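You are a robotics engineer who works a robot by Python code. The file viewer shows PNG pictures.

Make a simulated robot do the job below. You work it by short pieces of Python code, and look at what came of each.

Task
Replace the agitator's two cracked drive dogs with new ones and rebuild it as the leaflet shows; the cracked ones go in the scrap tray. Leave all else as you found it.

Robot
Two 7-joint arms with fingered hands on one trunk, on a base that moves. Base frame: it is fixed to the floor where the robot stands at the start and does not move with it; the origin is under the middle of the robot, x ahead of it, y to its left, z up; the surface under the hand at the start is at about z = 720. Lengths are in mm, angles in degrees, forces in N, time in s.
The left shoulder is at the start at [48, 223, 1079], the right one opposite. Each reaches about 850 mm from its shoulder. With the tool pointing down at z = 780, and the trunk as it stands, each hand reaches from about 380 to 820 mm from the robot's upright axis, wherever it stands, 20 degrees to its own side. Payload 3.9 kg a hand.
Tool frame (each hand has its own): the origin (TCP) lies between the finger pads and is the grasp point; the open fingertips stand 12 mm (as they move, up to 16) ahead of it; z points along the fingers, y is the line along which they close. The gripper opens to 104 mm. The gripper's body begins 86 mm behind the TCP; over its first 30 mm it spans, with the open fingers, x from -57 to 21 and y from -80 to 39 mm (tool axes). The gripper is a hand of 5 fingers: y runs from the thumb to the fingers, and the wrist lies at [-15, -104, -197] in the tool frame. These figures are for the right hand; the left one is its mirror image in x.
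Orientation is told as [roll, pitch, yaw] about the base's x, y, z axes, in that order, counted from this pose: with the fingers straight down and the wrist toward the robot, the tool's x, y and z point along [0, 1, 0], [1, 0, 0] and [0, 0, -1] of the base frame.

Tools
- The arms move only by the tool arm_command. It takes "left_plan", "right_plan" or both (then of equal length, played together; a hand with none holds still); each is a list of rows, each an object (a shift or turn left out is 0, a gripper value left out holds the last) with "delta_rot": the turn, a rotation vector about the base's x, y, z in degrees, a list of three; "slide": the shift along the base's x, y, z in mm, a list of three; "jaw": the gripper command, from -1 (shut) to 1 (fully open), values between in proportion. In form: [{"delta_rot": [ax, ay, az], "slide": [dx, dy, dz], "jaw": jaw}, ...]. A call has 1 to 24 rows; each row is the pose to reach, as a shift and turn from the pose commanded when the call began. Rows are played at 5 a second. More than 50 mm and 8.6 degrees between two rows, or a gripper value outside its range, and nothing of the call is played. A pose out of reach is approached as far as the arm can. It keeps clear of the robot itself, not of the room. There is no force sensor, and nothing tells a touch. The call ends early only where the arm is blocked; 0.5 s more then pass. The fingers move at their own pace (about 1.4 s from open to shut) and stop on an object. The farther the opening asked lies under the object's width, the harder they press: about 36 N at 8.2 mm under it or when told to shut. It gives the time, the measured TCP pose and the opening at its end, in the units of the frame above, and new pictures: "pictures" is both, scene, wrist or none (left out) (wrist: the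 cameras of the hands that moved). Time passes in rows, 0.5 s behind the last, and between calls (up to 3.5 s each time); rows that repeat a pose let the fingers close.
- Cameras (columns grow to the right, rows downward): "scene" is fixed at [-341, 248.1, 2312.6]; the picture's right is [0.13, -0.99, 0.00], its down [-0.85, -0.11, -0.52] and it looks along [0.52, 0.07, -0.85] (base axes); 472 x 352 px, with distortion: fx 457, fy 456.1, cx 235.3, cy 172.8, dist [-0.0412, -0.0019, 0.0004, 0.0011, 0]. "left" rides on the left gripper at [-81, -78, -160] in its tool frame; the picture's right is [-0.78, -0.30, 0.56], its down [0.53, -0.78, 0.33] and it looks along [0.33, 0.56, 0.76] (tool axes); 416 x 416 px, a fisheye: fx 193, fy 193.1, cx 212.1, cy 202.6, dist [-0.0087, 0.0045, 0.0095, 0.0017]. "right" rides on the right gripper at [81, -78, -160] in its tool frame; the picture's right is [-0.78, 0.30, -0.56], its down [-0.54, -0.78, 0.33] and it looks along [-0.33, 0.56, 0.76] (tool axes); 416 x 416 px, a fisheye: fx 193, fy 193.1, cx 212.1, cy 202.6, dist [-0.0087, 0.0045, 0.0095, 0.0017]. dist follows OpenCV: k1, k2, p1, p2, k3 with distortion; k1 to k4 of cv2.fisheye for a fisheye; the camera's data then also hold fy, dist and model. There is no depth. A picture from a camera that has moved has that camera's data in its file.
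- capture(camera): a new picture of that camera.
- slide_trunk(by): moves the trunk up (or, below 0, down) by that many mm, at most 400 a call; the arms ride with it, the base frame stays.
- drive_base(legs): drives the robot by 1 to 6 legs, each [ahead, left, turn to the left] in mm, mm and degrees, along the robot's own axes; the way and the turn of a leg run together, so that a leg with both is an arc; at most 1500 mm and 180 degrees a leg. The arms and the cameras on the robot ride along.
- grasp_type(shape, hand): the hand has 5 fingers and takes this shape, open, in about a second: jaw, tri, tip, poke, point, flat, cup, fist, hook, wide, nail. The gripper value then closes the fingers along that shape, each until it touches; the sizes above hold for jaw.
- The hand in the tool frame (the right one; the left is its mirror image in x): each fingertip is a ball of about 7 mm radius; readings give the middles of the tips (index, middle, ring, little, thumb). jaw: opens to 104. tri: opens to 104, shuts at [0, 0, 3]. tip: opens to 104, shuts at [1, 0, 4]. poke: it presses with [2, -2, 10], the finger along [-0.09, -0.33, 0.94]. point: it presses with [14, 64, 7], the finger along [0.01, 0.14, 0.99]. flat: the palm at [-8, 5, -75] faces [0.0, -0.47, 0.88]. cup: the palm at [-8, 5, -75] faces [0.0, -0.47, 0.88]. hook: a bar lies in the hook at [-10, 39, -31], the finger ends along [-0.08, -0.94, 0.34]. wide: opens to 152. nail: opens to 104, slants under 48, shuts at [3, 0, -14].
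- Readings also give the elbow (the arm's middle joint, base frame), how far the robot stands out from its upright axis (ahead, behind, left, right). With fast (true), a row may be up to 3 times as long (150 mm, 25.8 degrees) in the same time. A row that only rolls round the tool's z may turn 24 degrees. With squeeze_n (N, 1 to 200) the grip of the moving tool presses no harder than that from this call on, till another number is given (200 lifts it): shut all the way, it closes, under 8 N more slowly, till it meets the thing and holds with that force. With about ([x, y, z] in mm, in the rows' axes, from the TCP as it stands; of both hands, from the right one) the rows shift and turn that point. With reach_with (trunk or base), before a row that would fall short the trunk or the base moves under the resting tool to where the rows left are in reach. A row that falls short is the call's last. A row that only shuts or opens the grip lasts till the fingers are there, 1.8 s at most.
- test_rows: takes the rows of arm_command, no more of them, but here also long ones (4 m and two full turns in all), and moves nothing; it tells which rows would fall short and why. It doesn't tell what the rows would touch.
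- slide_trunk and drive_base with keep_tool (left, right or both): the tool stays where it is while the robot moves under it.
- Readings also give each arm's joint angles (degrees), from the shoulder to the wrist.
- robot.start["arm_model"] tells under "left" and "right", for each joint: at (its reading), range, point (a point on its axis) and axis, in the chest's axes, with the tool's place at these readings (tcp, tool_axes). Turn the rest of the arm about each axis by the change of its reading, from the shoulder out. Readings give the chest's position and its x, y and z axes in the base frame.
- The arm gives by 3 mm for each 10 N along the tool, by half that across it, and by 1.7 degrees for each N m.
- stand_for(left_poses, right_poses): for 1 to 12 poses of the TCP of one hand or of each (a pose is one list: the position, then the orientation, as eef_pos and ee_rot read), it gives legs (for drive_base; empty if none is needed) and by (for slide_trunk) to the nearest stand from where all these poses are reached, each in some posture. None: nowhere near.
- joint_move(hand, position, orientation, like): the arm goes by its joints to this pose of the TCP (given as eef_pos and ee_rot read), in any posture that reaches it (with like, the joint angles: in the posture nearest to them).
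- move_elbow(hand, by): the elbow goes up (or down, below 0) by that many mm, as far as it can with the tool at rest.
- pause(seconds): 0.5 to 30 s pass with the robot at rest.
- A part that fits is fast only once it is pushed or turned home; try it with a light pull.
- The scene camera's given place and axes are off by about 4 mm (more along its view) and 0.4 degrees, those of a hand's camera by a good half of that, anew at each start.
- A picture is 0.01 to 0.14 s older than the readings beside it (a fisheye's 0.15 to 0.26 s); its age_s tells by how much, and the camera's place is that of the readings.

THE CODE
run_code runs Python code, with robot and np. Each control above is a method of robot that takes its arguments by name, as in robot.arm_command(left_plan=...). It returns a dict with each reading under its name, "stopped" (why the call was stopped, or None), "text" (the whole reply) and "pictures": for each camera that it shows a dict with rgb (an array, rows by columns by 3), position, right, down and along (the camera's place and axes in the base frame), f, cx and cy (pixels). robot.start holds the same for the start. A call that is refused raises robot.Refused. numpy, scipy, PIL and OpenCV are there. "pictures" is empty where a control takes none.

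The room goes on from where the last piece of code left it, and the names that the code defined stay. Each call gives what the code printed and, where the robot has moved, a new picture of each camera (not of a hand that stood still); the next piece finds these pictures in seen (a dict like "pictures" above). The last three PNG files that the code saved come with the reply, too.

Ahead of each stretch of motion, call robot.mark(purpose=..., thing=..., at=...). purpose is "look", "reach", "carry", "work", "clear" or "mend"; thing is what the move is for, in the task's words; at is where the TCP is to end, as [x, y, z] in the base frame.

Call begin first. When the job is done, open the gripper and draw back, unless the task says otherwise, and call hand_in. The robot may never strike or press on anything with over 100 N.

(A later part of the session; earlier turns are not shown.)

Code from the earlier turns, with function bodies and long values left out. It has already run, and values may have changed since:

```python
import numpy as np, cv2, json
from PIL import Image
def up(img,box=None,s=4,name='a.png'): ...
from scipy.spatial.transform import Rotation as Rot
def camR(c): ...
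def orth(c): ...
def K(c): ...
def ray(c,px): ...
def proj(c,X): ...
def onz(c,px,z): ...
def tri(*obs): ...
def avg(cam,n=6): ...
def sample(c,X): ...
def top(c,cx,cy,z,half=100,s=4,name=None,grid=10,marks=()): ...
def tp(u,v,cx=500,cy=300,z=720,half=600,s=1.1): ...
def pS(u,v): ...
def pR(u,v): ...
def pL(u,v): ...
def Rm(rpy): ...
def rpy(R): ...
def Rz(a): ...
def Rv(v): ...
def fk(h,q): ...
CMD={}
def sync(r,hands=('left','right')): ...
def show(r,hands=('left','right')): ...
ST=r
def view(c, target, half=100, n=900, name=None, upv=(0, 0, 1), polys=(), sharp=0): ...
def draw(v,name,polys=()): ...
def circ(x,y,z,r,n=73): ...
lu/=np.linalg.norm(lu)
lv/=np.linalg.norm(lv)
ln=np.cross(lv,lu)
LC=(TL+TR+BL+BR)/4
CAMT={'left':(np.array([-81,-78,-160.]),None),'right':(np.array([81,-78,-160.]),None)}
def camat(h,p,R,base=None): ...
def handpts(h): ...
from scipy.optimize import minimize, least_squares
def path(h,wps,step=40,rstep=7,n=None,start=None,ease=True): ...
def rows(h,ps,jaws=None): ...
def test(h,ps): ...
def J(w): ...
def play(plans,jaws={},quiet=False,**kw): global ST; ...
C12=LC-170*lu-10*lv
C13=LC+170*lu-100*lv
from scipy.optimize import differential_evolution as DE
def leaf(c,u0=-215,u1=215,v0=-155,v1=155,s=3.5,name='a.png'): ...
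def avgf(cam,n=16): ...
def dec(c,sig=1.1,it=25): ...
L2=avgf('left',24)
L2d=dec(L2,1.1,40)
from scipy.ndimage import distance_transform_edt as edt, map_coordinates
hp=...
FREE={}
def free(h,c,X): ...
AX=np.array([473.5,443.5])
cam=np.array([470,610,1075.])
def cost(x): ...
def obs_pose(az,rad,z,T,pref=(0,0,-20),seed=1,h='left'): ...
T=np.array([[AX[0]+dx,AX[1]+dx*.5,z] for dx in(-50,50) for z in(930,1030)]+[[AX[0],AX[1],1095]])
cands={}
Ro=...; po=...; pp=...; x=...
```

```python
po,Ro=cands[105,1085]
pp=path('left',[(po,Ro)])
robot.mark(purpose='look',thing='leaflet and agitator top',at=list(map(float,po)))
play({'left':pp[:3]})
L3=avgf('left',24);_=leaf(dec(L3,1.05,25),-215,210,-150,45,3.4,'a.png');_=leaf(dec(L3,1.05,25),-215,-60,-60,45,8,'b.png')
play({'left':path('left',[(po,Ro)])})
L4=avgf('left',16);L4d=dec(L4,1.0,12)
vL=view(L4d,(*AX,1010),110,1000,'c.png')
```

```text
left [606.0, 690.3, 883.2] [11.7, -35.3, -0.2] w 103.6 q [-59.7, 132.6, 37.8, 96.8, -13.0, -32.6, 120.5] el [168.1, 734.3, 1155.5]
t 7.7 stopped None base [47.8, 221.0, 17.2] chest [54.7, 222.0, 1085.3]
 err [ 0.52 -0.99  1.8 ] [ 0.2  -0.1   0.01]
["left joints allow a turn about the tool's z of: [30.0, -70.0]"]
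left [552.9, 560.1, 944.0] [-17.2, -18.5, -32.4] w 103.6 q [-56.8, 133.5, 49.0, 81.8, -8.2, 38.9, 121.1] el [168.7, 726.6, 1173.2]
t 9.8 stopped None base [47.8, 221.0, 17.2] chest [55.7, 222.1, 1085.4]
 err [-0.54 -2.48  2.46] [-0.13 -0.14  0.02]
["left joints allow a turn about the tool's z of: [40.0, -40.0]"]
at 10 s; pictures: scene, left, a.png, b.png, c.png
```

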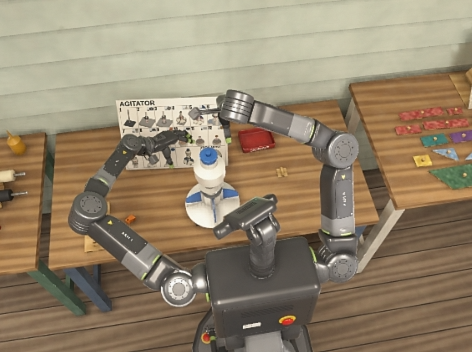

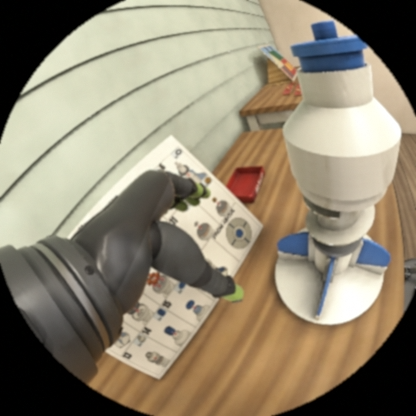

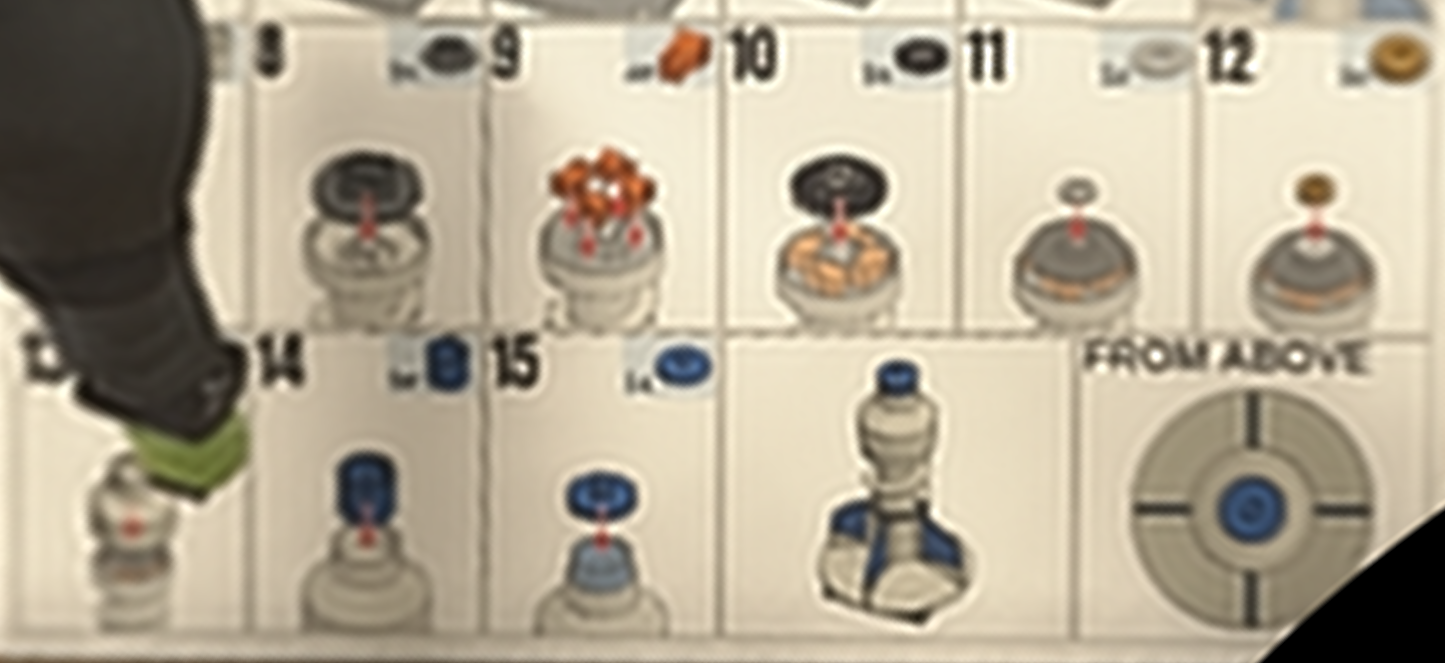

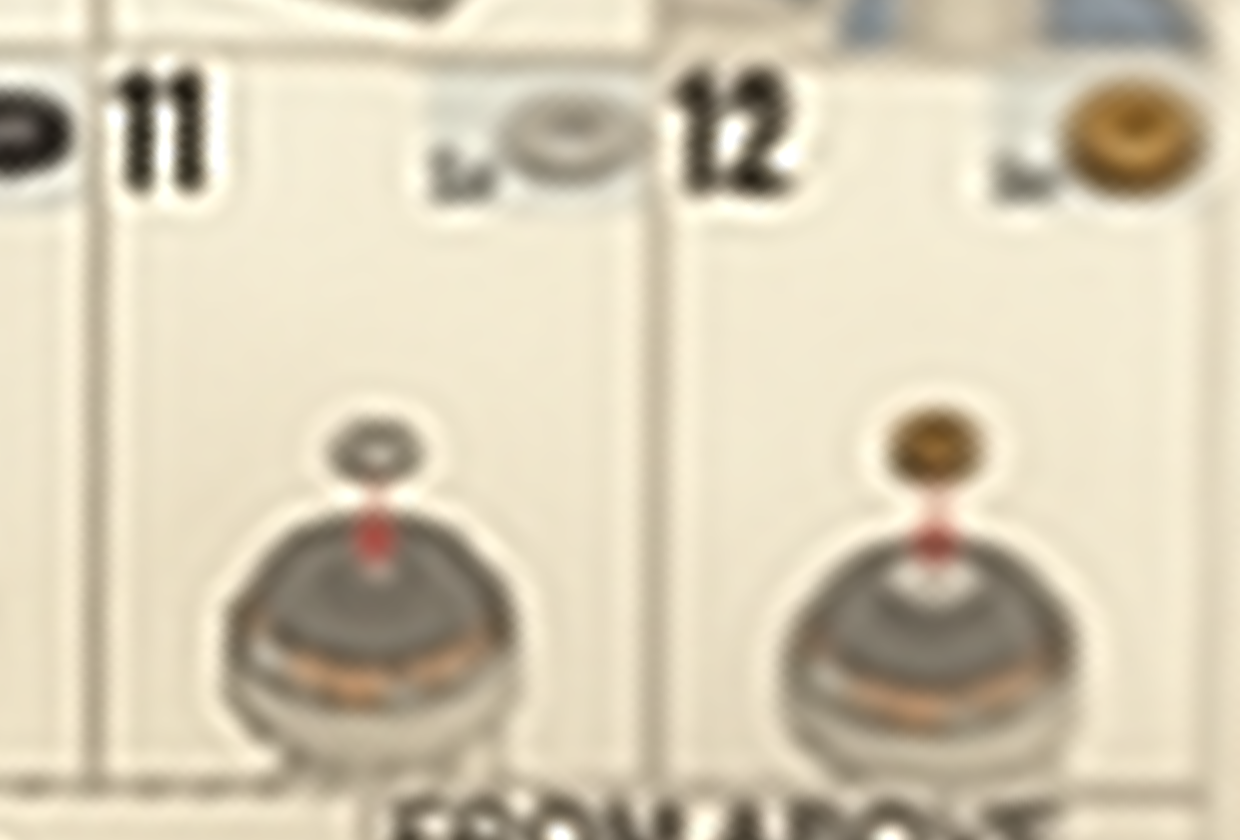

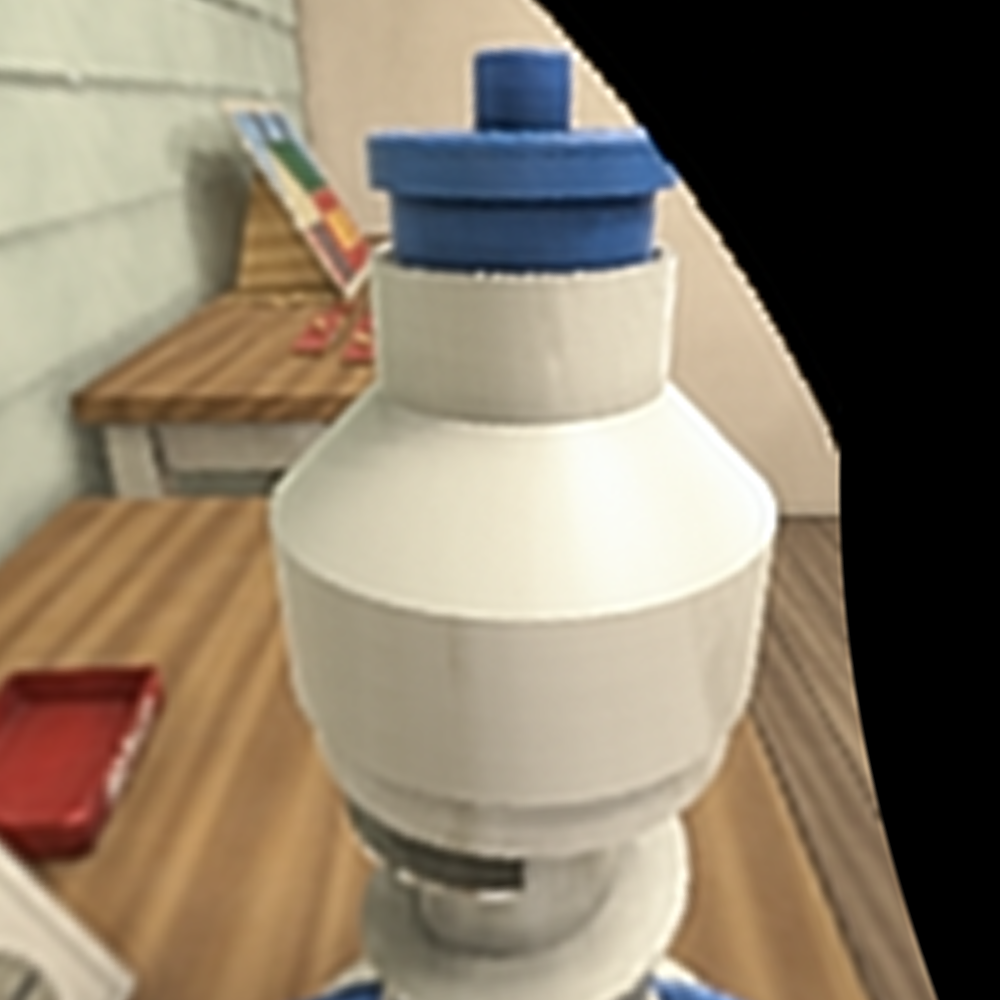

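```python
def zr(v,px_l,px_r,ax):
    # silhouette points left and right of a ring -> z, r, lateral offset
    out=[]
    for px in(px_l,px_r):
        d=ray(v,px);p=v['position'];t=((np.array(ax)-p[:2])@d[:2])/(d[:2]@d[:2]);X=p+t*d
        out.append((X[2],np.cross(d[:2]/np.linalg.norm(d[:2]),X[:2]-ax)))
    return dict(z=round((out[0][0]+out[1][0])/2,1),r=round(abs(out[0][1]-out[1][1])/2,1),off=round((out[0][1]+out[1][1])/2,1))
for nm,a,b in[('knobtop',(474,53),(572,53)),('lid bot',(369,184),(677,184)),('cup',(393,230),(654,230)),('neck top',(371,259),(677,259)),('neck bot',(380,387),(668,387)),('shoulder',(271,515),(778,515)),('bottom',(298,690),(752,690))]:
    print(nm,zr(vL,a,b,AX))
R2=avgf('right',8);S2=avgf('scene',8)
for ax in [np.array([469.5,443.5])]:
    rings=[circ(*ax,z,r) for z,r in((1093,9.5),(1077,30.5),(1067,30.5),(1053,30.5),(1026,30.5),(1000,55),(957,55))]
    draw(vL,'a.png',rings);view(R2,(*ax,1030),100,900,'b.png',polys=rings);view(S2,(*ax,1030),100,900,'c.png',polys=rings)
```

```text
knobtop {'z': np.float64(1096.7), 'r': np.float64(8.6), 'off': np.float64(-4.1)}
lid bot {'z': np.float64(1075.4), 'r': np.float64(28.4), 'off': np.float64(-4.2)}
cup {'z': np.float64(1067.2), 'r': np.float64(24.7), 'off': np.float64(-4.4)}
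neck top {'z': np.float64(1062.2), 'r': np.float64(29.2), 'off': np.float64(-4.5)}
neck bot {'z': np.float64(1037.2), 'r': np.float64(29.3), 'off': np.float64(-4.8)}
shoulder {'z': np.float64(1014.4), 'r': np.float64(53.2), 'off': np.float64(-4.7)}
bottom {'z': np.float64(971.5), 'r': np.float64(52.8), 'off': np.float64(-5.3)}
at 10 s; pictures: a.png, b.png, c.png
```

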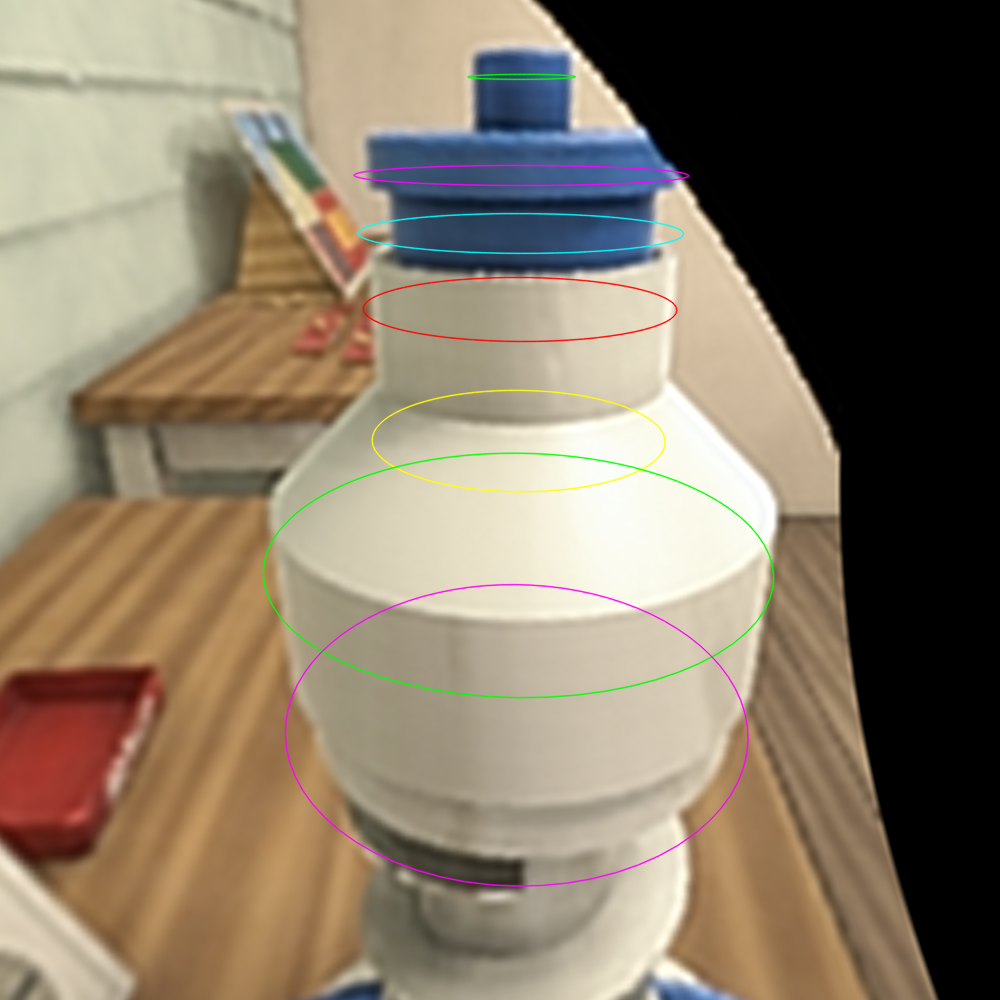

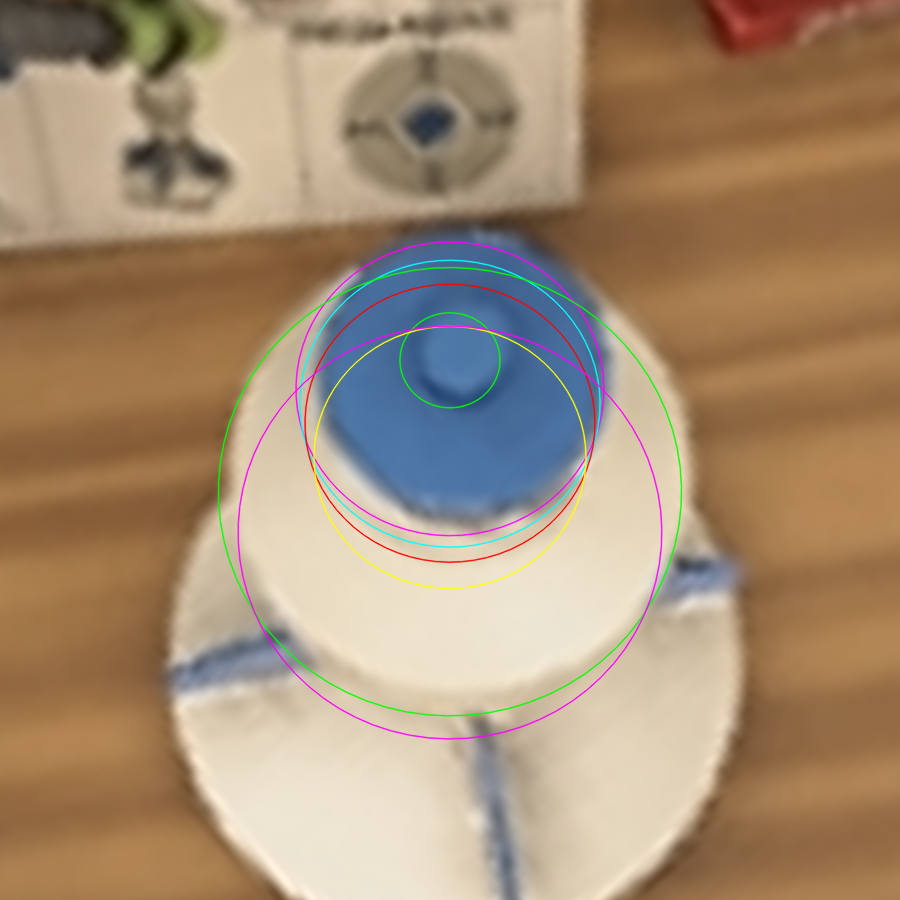

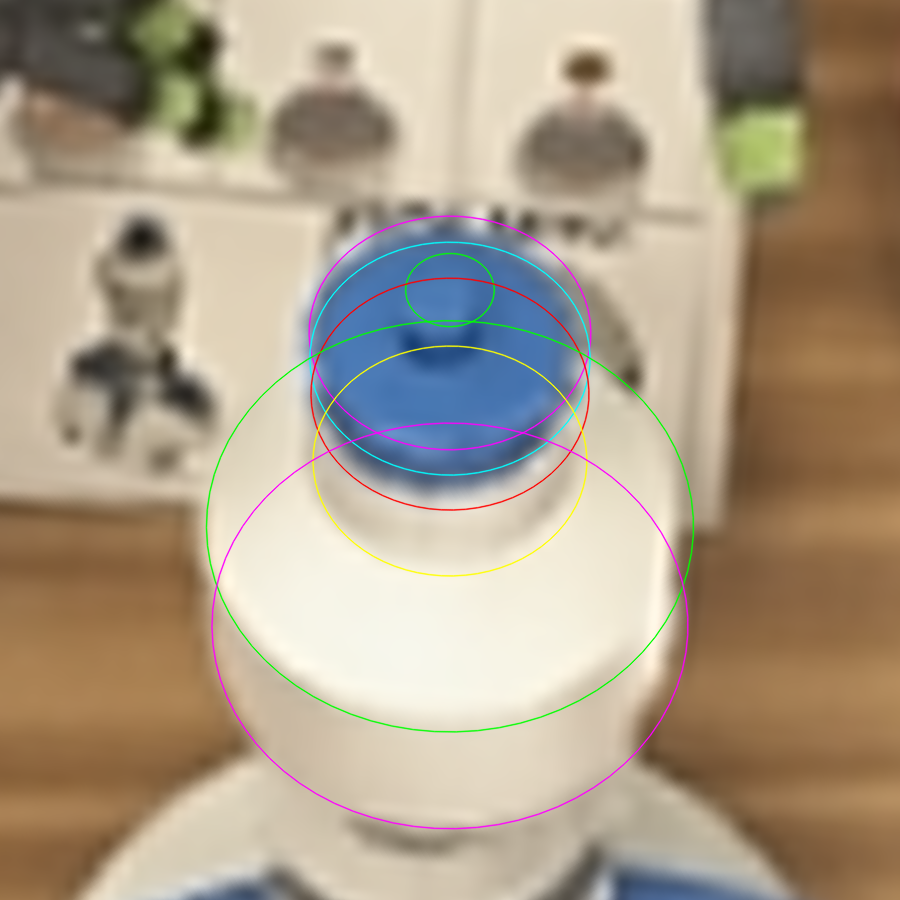

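```python
AX=np.array([470.,442.])
YW=40
pp=path('right',[((*AX,1125),Rm([0,0,YW]))]);test('right',pp+[(np.array([*AX,1048]),Rm([0,0,YW]))])
robot.mark(purpose='reach',thing='dome with cup and lid',at=[470,442,1050])
r=robot.grasp_type(shape='tri',hand='right');print(r['right_fingertips'],r['right_gripper_width'])
play({'right':pp},{'right':J(88)})
print(ST['right_fingertips'])
def tips(h='right',r=None):
    r=r or ST;return np.array(r[h+'_eef_pos'])+np.array(r[h+'_fingertips'])@Rm(r[h+'_ee_rot']).T
def both(n=8,sig=1.0,it=10):
    global Lc,Rc
    Lc=dec(avgf('left',n),sig,it);Rc=avgf('right',max(2,n//2));return Lc,Rc
both()
rings=[circ(*AX,z,r) for z,r in((1096.7,8.6),(1075.4,28.4),(1062.2,29.2),(1037.2,29.3),(1014.4,53.2))]
view(Lc,(*AX,1080),110,900,'a.png',polys=rings+list(tips()));view(Rc,(*AX,1080),90,900,'b.png',polys=rings+list(tips()));pass
```

```text
every row is in reach
right fingertips at the last pose, as now bent (base frame): [[511.0, 482.0, 1046.0], [523.0, 469.0, 1045.0], [534.0, 456.0, 1049.0], [542.0, 443.0, 1068.0], [425.0, 402.0, 1047.0]]
[[8.6, 58.3, 3.5], [-9.8, 59.6, 4.7], [-25.9, -7.0, -53.1], [-37.0, -8.7, -57.0], [0.2, -59.1, 1.9]] 101.9
right [471.2, 438.9, 1125.4] [0.4, 0.1, 39.8] w 88.3 q [129.2, 10.0, -83.5, 87.7, -90.3, 82.4, -120.9] el [434.9, 66.0, 1252.1]
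t 13.0 stopped None base [47.8, 221.0, 17.2] chest [55.6, 223.1, 1083.9]
 err [ 1.2 -3.1  0.4] [ 0.24  0.33 -0.2 ]
["right joints allow a turn about the tool's z of: [70.0, -40.0]"]
[[9.6, 51.0, 3.7], [-8.3, 51.4, 4.0], [-25.5, -6.6, -55.0], [-35.4, -7.3, -61.5], [0.0, -51.3, 3.2]]
at 13 s; pictures: scene, right, a.png, b.png
```

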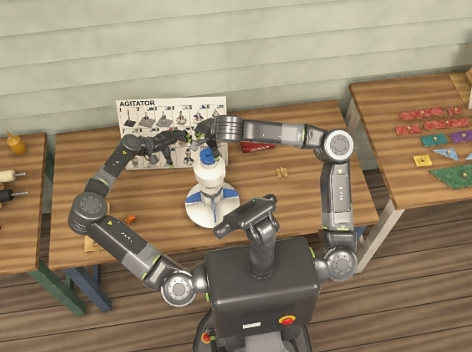

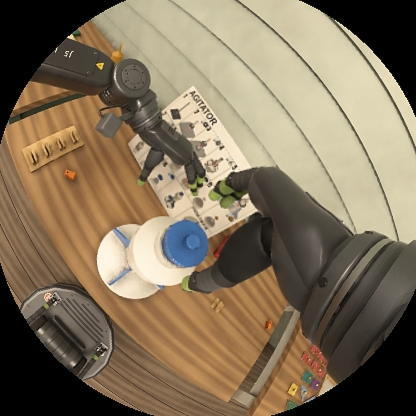

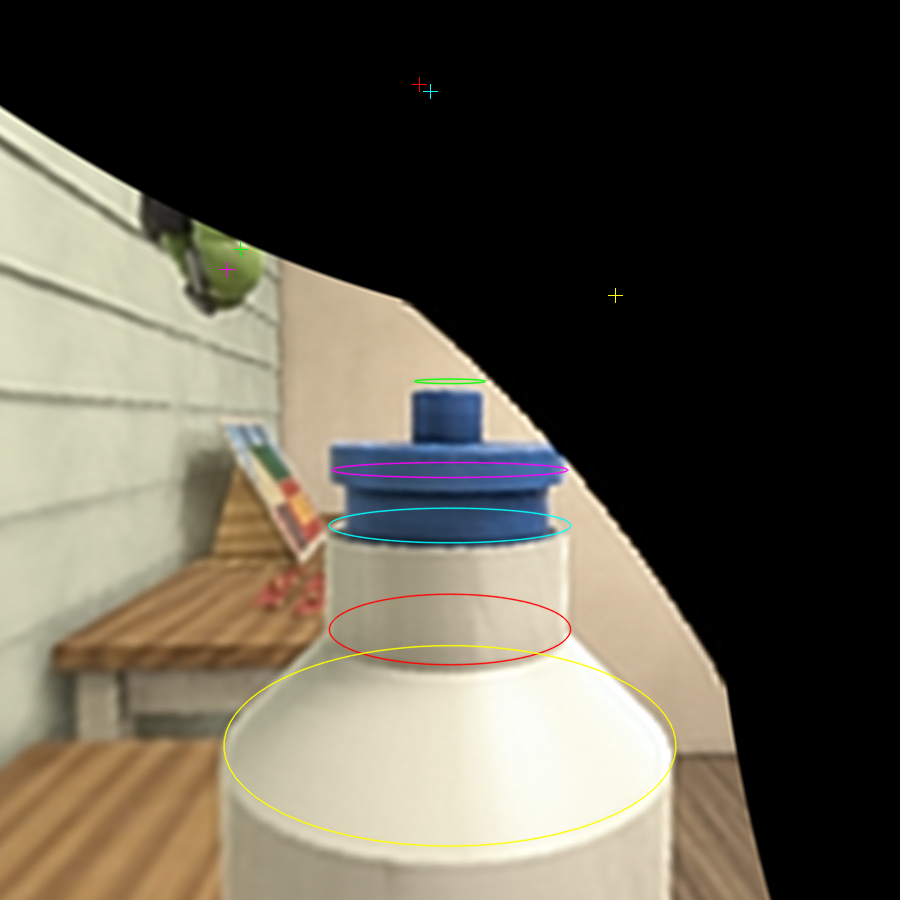

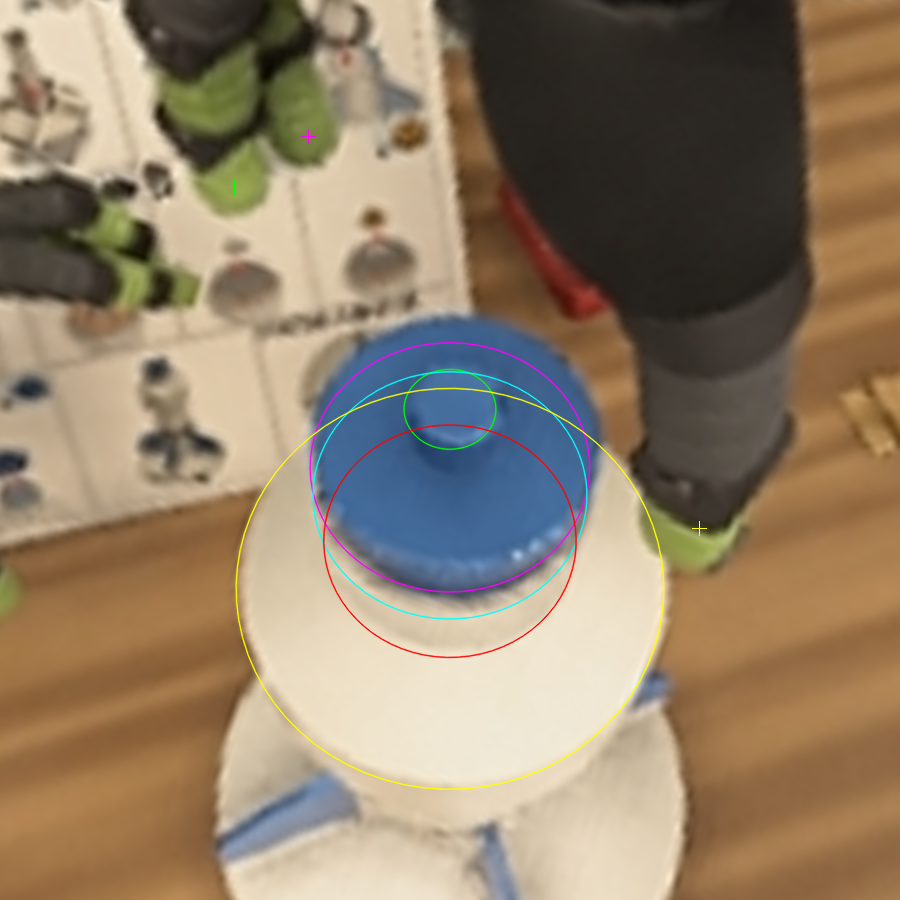

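```python
r=robot.grasp_type(shape='jaw',hand='right')
GD=np.array([468,444.8,1053.]);RD=Rm([0,0,YW])
play({'right':path('right',[(GD,RD)],step=22)},{'right':J(80)})
print(ST['right_fingertips'])
both()
rings=[circ(*AX,z,r) for z,r in((1096.7,8.6),(1075.4,28.4),(1062.2,29.2),(1037.2,29.3),(1014.4,53.2))]
view(Lc,(*AX,1060),80,900,'a.png',polys=rings+list(tips()));view(Rc,(*AX,1060),70,900,'b.png',polys=rings+list(tips()));pass
```

```text
right [468.4, 442.1, 1053.3] [0.4, 0.1, 39.8] w 82.5 q [124.0, 11.1, -88.9, 96.2, -96.8, 76.7, -113.4] el [449.2, 64.1, 1224.4]
t 15.2 stopped None base [47.8, 221.0, 17.2] chest [55.2, 221.9, 1085.8]
 err [ 0.4 -2.7  0.3] [ 0.24  0.33 -0.2 ]
["right joints allow a turn about the tool's z of: [80.0, -40.0]"]
[[5.5, 44.7, 5.9], [-10.8, 43.1, 3.8], [-27.5, 48.5, 1.2], [-43.2, 47.9, -14.6], [-0.1, -37.1, 5.7]]
at 15 s; pictures: scene, right, a.png, b.png
```

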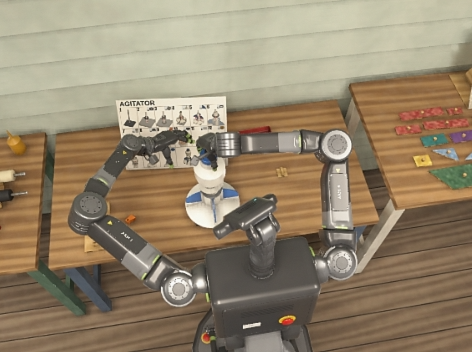

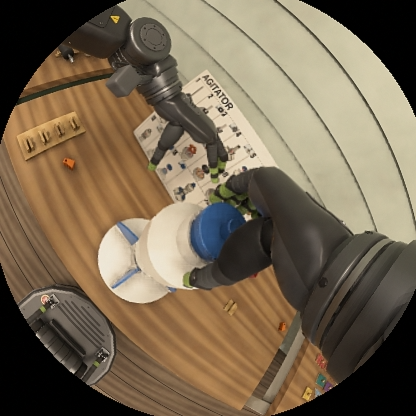

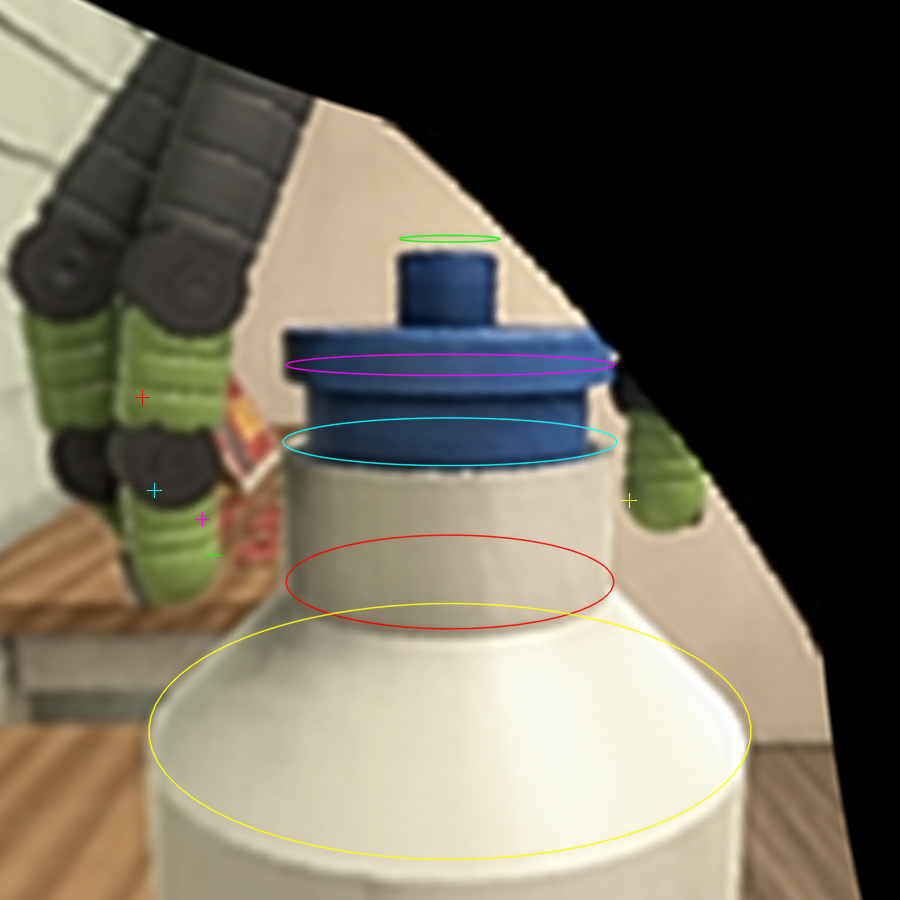

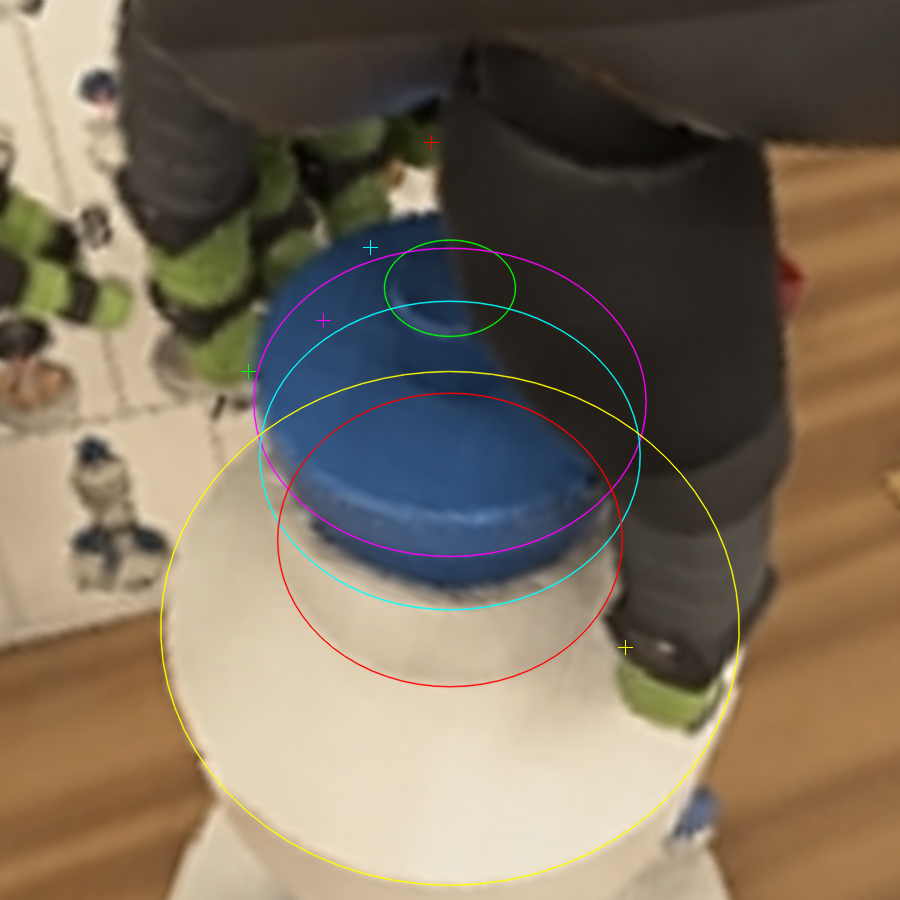

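```python
r=robot.test_rows(right_plan=[{'slide':[0,0,0]}]);print(r)
print(robot.capture(camera='scene').keys())
print(tips())
```

```text
{'stopped': None, 'text': 'every row is in reach\nright fingertips at the last pose, as now bent (base frame): [[499.0, 476.0, 1049.0], [509.0, 462.0, 1050.0], [523.0, 453.0, 1053.0], [533.0, 441.0, 1069.0], [438.0, 417.0, 1049.0]]', 'every row is in reach': '', 'right fingertips at the last pose, as now bent (base frame)': [[499.0, 476.0, 1049.0], [509.0, 462.0, 1050.0], [523.0, 453.0, 1053.0], [533.0, 441.0, 1069.0], [438.0, 417.0, 1049.0]], 'pictures': {}}
dict_keys(['stopped', 'text', 'taken', 'pictures'])
[[ 499.19  474.96 1047.36]
 [ 508.4   461.41 1049.35]
 [ 523.26  452.02 1051.82]
 [ 532.94  439.51 1067.51]
 [ 439.93  418.3  1047.66]]
at 15 s; pictures: scene
```

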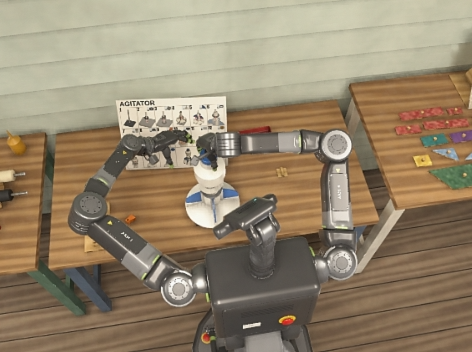

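```python
def grip(h,w,**kw): return play({h:[tuple(CMD[h])]},{h:(J(w) if w>0 else -1)},**kw)
Lb=Lc;Sb=avgf('scene',4)
grip('right',48);print(ST['right_fingertips'])
both();v1=view(Lc,(*AX,980),150,700)
robot.mark(purpose='carry',thing='dome with cup and lid',at=[541,8,805])
play({'right':[(GD+[0,0,d],RD) for d in(3,6,9)]});print(ST['right_fingertips'])
both();v2=view(Lc,(*AX,980),150,700)
Image.fromarray(np.hstack([v1['rgb'],v2['rgb']])).save('a.png')
up(Lc['rgb'],None,2,'b.png')
```

```text
right [468.6, 442.1, 1052.9] [0.0, 0.0, 39.9] w 48.8 q [124.0, 11.0, -89.0, 96.1, -96.9, 76.8, -113.6] el [444.9, 64.9, 1225.0]
t 16.0 stopped None base [47.7, 221.0, 17.2] chest [55.2, 221.9, 1085.7]
 err [ 0.6 -2.7 -0.1] [ 0.   0.  -0.1]
["right joints allow a turn about the tool's z of: [80.0, -40.0]"]
[[6.3, 35.3, 5.2], [-12.2, 35.3, 3.7], [-27.6, 34.8, 0.8], [-41.8, 36.7, -11.7], [0.6, -29.9, 3.7]]
right [468.2, 443.0, 1063.4] [0.1, -0.1, 39.9] w 50.3 q [124.7, 11.0, -88.3, 95.3, -96.1, 77.4, -114.3] el [444.5, 64.3, 1231.7]
t 17.2 stopped None base [47.8, 221.1, 17.2] chest [55.5, 222.0, 1085.8]
 err [ 0.2 -1.8  1.4] [ 0.14 -0.01 -0.1 ]
["right joints allow a turn about the tool's z of: [80.0, -40.0]"]
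[[6.1, 34.2, 4.1], [-11.1, 33.1, 4.0], [-27.1, 26.3, 1.4], [-43.7, 29.4, -12.5], [-0.2, -32.1, 3.4]]
at 17 s; pictures: scene, right, a.png, b.png
```

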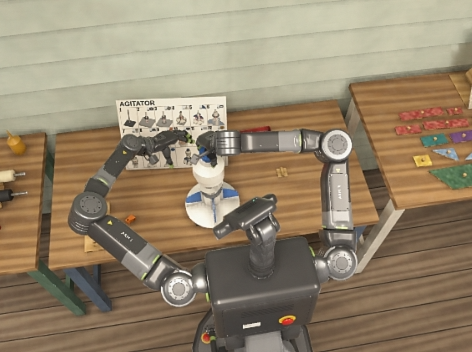

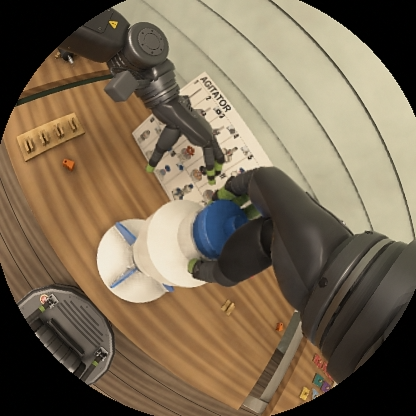

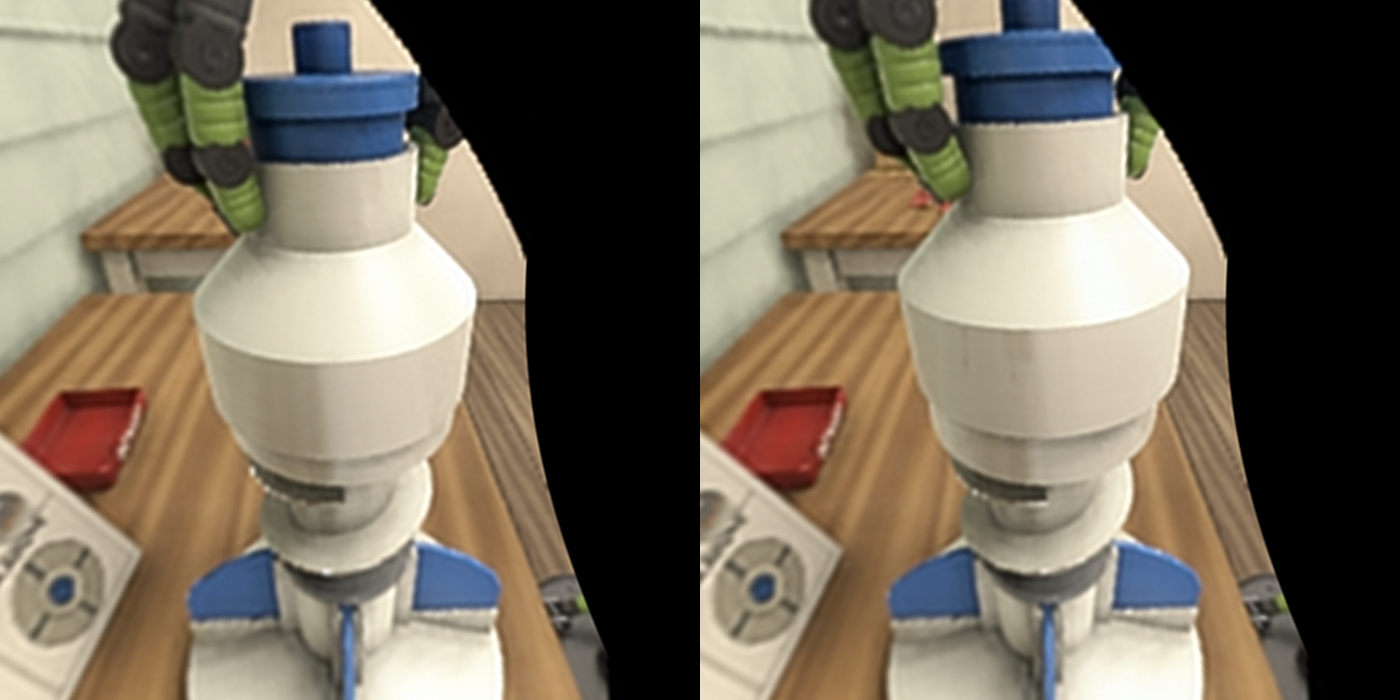

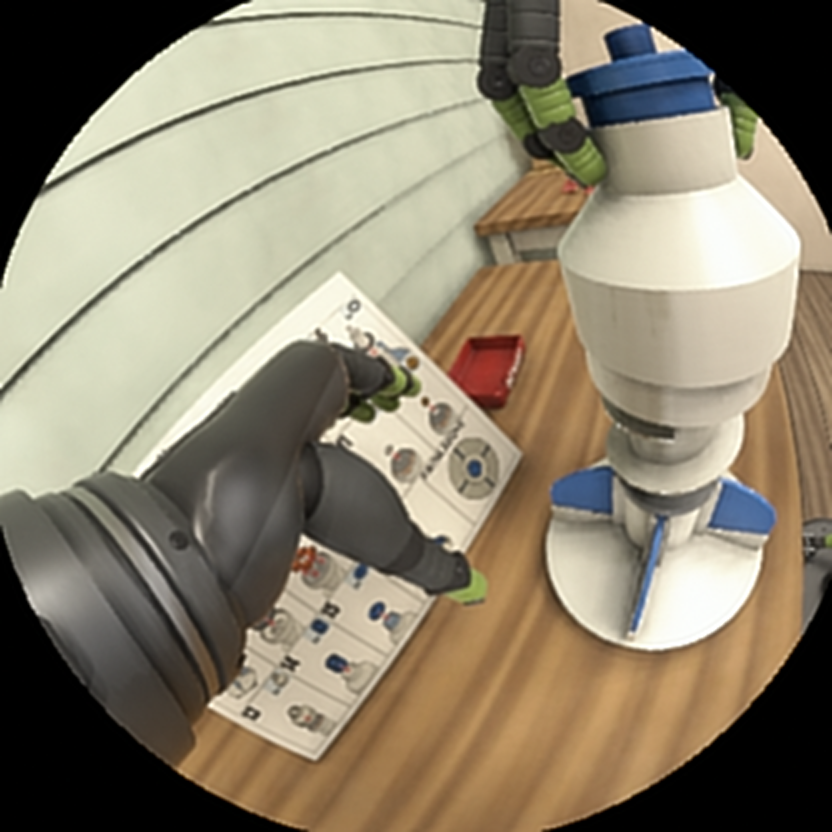

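```python
def ring(c0,ax,r,n=73,a0=0,a1=360):
    ax=np.array(ax,float);ax/=np.linalg.norm(ax);e1=np.array([1,0,0.])-ax*ax[0];e1/=np.linalg.norm(e1);e2=np.cross(ax,e1)
    a=np.radians(np.linspace(a0,a1,n));return np.array(c0)+r*(np.cos(a)[:,None]*e1+np.sin(a)[:,None]*e2)
def edges(c,X,rng=2.5,thr=3,pol=0):
    # nearest strong edge along the normal of the projected curve, raw pixels
    q=proj(c,X);t=np.gradient(q,axis=0);t/=np.linalg.norm(t,axis=1)[:,None];nn=np.c_[t[:,1],-t[:,0]]
    s=np.arange(-rng-.5,rng+.51,.1);im=c['rgb'].astype(np.float32)
    pr=0
    for k in(-.7,0,.7):
        P=(q[:,None]+k*t[:,None]+s[None,:,None]*nn[:,None]).astype(np.float32)
        pr=pr+np.stack([map_coordinates(im[...,i],[P[...,1],P[...,0]],order=3,mode='nearest') for i in range(3)],-1)/3
    g=pr[:,10:]-pr[:,:-10];m=np.linalg.norm(g,axis=2) if pol==0 else pol*g.mean(2)*1.7;ss=s[5:-5]
    j=m.argmax(1);ok=(j>0)&(j<len(ss)-1)&(m.max(1)>thr)
    return q+ss[j][:,None]*nn,nn,ok
def fit(model,x0,rngs=(4,2.5,1.5),thr=3,prior=None,verbose=True):
    # model(x) -> list of (cam, curve[, pol])
    x=np.array(x0,float)
    for rg in rngs:
        M=model(x);E=[edges(m[0],m[1],rg,thr,m[2] if len(m)>2 else 0) for m in M]
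        def res(y):
            o=[(((proj(m[0],m[1])-e)*nn).sum(1))[ok] for m,(e,nn,ok) in zip(model(y),E)]
            if prior is not None: o.append((y-x0)*np.array(prior))
            return np.concatenate(o)
        s=least_squares(res,x,loss='soft_l1',f_scale=.3);x=s.x
    if verbose: print('fit',x,'n',[int(e[2].sum()) for e in E],'mad px',np.median(np.abs(s.fun)).round(2))
    return x
def azim(c,P): d=c['position']-np.array(P);return np.degrees(np.arctan2(d[1],d[0]))
def sil(c,P,ax,r,h0,h1,side,n=12):
    ax=np.array(ax,float)/np.linalg.norm(ax);d=c['position']-np.array(P);d-=ax*(d@ax);D=np.linalg.norm(d);d/=D;e=np.cross(ax,d)
    return np.array(P)+r*(d*r/D+side*e*np.sqrt(1-(r/D)**2))+np.linspace(h0,h1,n)[:,None]*ax
# dome shape from the resting picture (left) + right picture before the grasp
def dome(c,P,ax,s):
    rn,rs,hn,hb,ht=s;ax=np.array(ax)/np.linalg.norm(ax);a=azim(c,P);P=np.array(P)
    return [(c,ring(P,ax,rs,30,a-62,a+62)),(c,ring(P+hn*ax,ax,rn,16,a-45,a+60)),(c,ring(P+hb*ax,ax,rs,30,a-55,a+55)),(c,ring(P+ht*ax,ax,rn,16,a-45,a+60)),
            (c,sil(c,P,ax,rs,hb+4,-3,1)),(c,sil(c,P,ax,rs,hb+4,-3,-1))]
x=fit(lambda x:dome(L4d,x[:3],(0,0,1),x[3:]),[469.5,442,1014,29.2,53.2,23,-43,48],prior=[0,.5,0,0,0,0,0,0]);DS=x[3:];D0=x[:3]
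mod=lambda x:dome(Lc,x[:3],(x[3],x[4],1),DS)
x=fit(mod,[467,442,1022,.05,0],rngs=(5,4,2.5,1.5));print(np.degrees(x[3:]))
view(Lc,(*AX,1020),80,800,'a.png',polys=[m[1] for m in mod(x)])
view(Rc,(*AX,1040),80,800,'b.png',polys=[ring(x[:3],(x[3],x[4],1),DS[1]),ring(x[:3]+71*np.array([x[3],x[4],1]),(x[3],x[4],1),28.4),ring(x[:3]+DS[4]*np.array([x[3],x[4],1]),(x[3],x[4],1),DS[0])]);pass
```

```text
fit [ 469.12  442.   1013.17   27.83   53.54   23.73  -39.27   50.02] n [28, 16, 26, 16, 12, 12] mad px 0.12
fit [ 472.02  444.78 1019.82    0.04   -0.03] n [28, 16, 28, 16, 12, 12] mad px 0.15
[ 2.4 -1.7]
at 17 s; pictures: a.png, b.png
```

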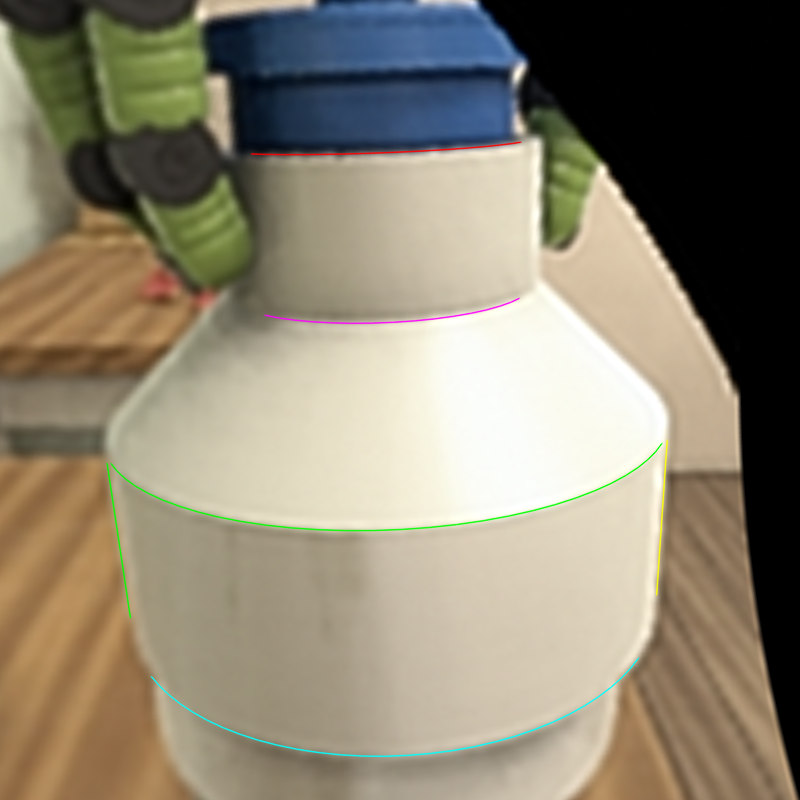

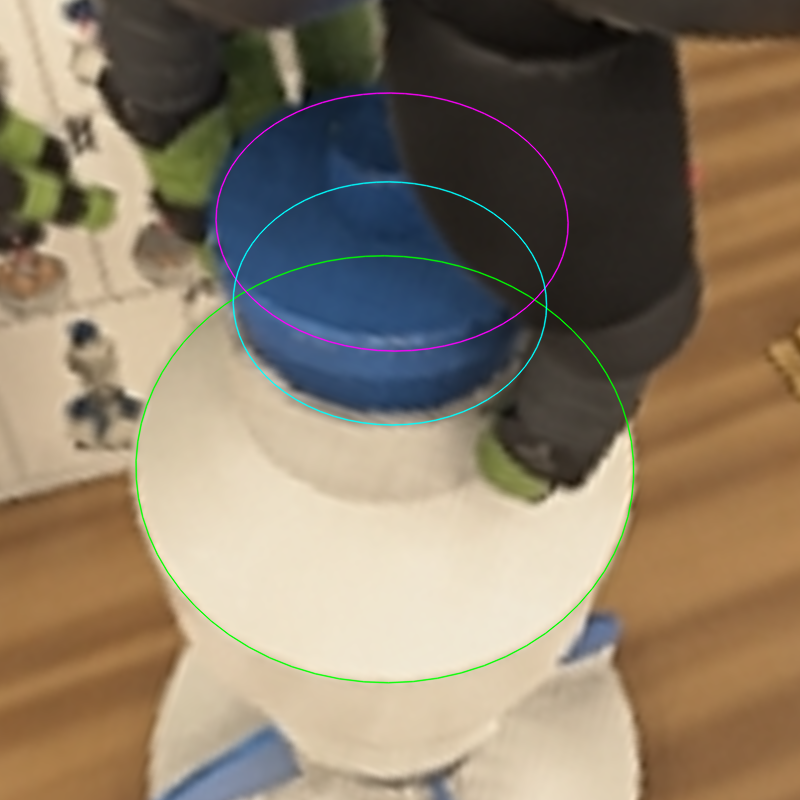

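```python
def level(h,ax,about):
    # pose of the hand that brings axis ax upright, turning about the point 'about'
    ax=np.array(ax,float)/np.linalg.norm(ax);w=np.cross(ax,[0,0,1.]);Q=Rot.from_rotvec(w).as_matrix();p,R=CMD[h]
    return np.array(about)+Q@(p-about),Q@R
p,R=level('right',(.04,-.03,1),np.array([470,442,985.]))
play({'right':path('right',[(p+[0,0,22],R)],step=6,ease=False)});print(ST['right_fingertips'])
both()
mod=lambda x:dome(Lc,x[:3],(x[3],x[4],1),DS)
x=fit(mod,[470,443,1043,.0,0],rngs=(6,5,4,2.5,1.5));print(np.degrees(x[3:]))
view(Lc,(*AX,1010),90,900,'a.png',polys=[m[1] for m in mod(x)]);pass
```

```text
right [466.5, 445.5, 1084.4] [-2.8, -0.8, 40.0] w 50.4 q [127.5, 8.9, -87.5, 92.9, -94.8, 80.2, -116.1] el [438.1, 74.5, 1245.9]
t 18.5 stopped None base [47.8, 221.0, 17.2] chest [55.4, 222.1, 1085.8]
 err [ 1.57 -1.6   0.66] [ 0.09 -0.12 -0.02]
["right joints allow a turn about the tool's z of: [70.0, -40.0]"]
[[6.3, 34.6, 4.5], [-11.2, 33.0, 4.4], [-27.3, 26.2, 0.6], [-43.3, 27.7, -11.8], [0.3, -33.0, 3.2]]
code22:31: RuntimeWarning: invalid value encountered in sqrt
  return np.array(P)+r*(d*r/D+side*e*np.sqrt(1-(r/D)**2))+np.linspace(h0,h1,n)[:,None]*ax
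fit [ 469.54  446.59 1041.72    0.01   -0.01] n [28, 16, 29, 11, 12, 12] mad px 0.2
[ 0.84 -0.61]
at 19 s; pictures: scene, right, a.png
```

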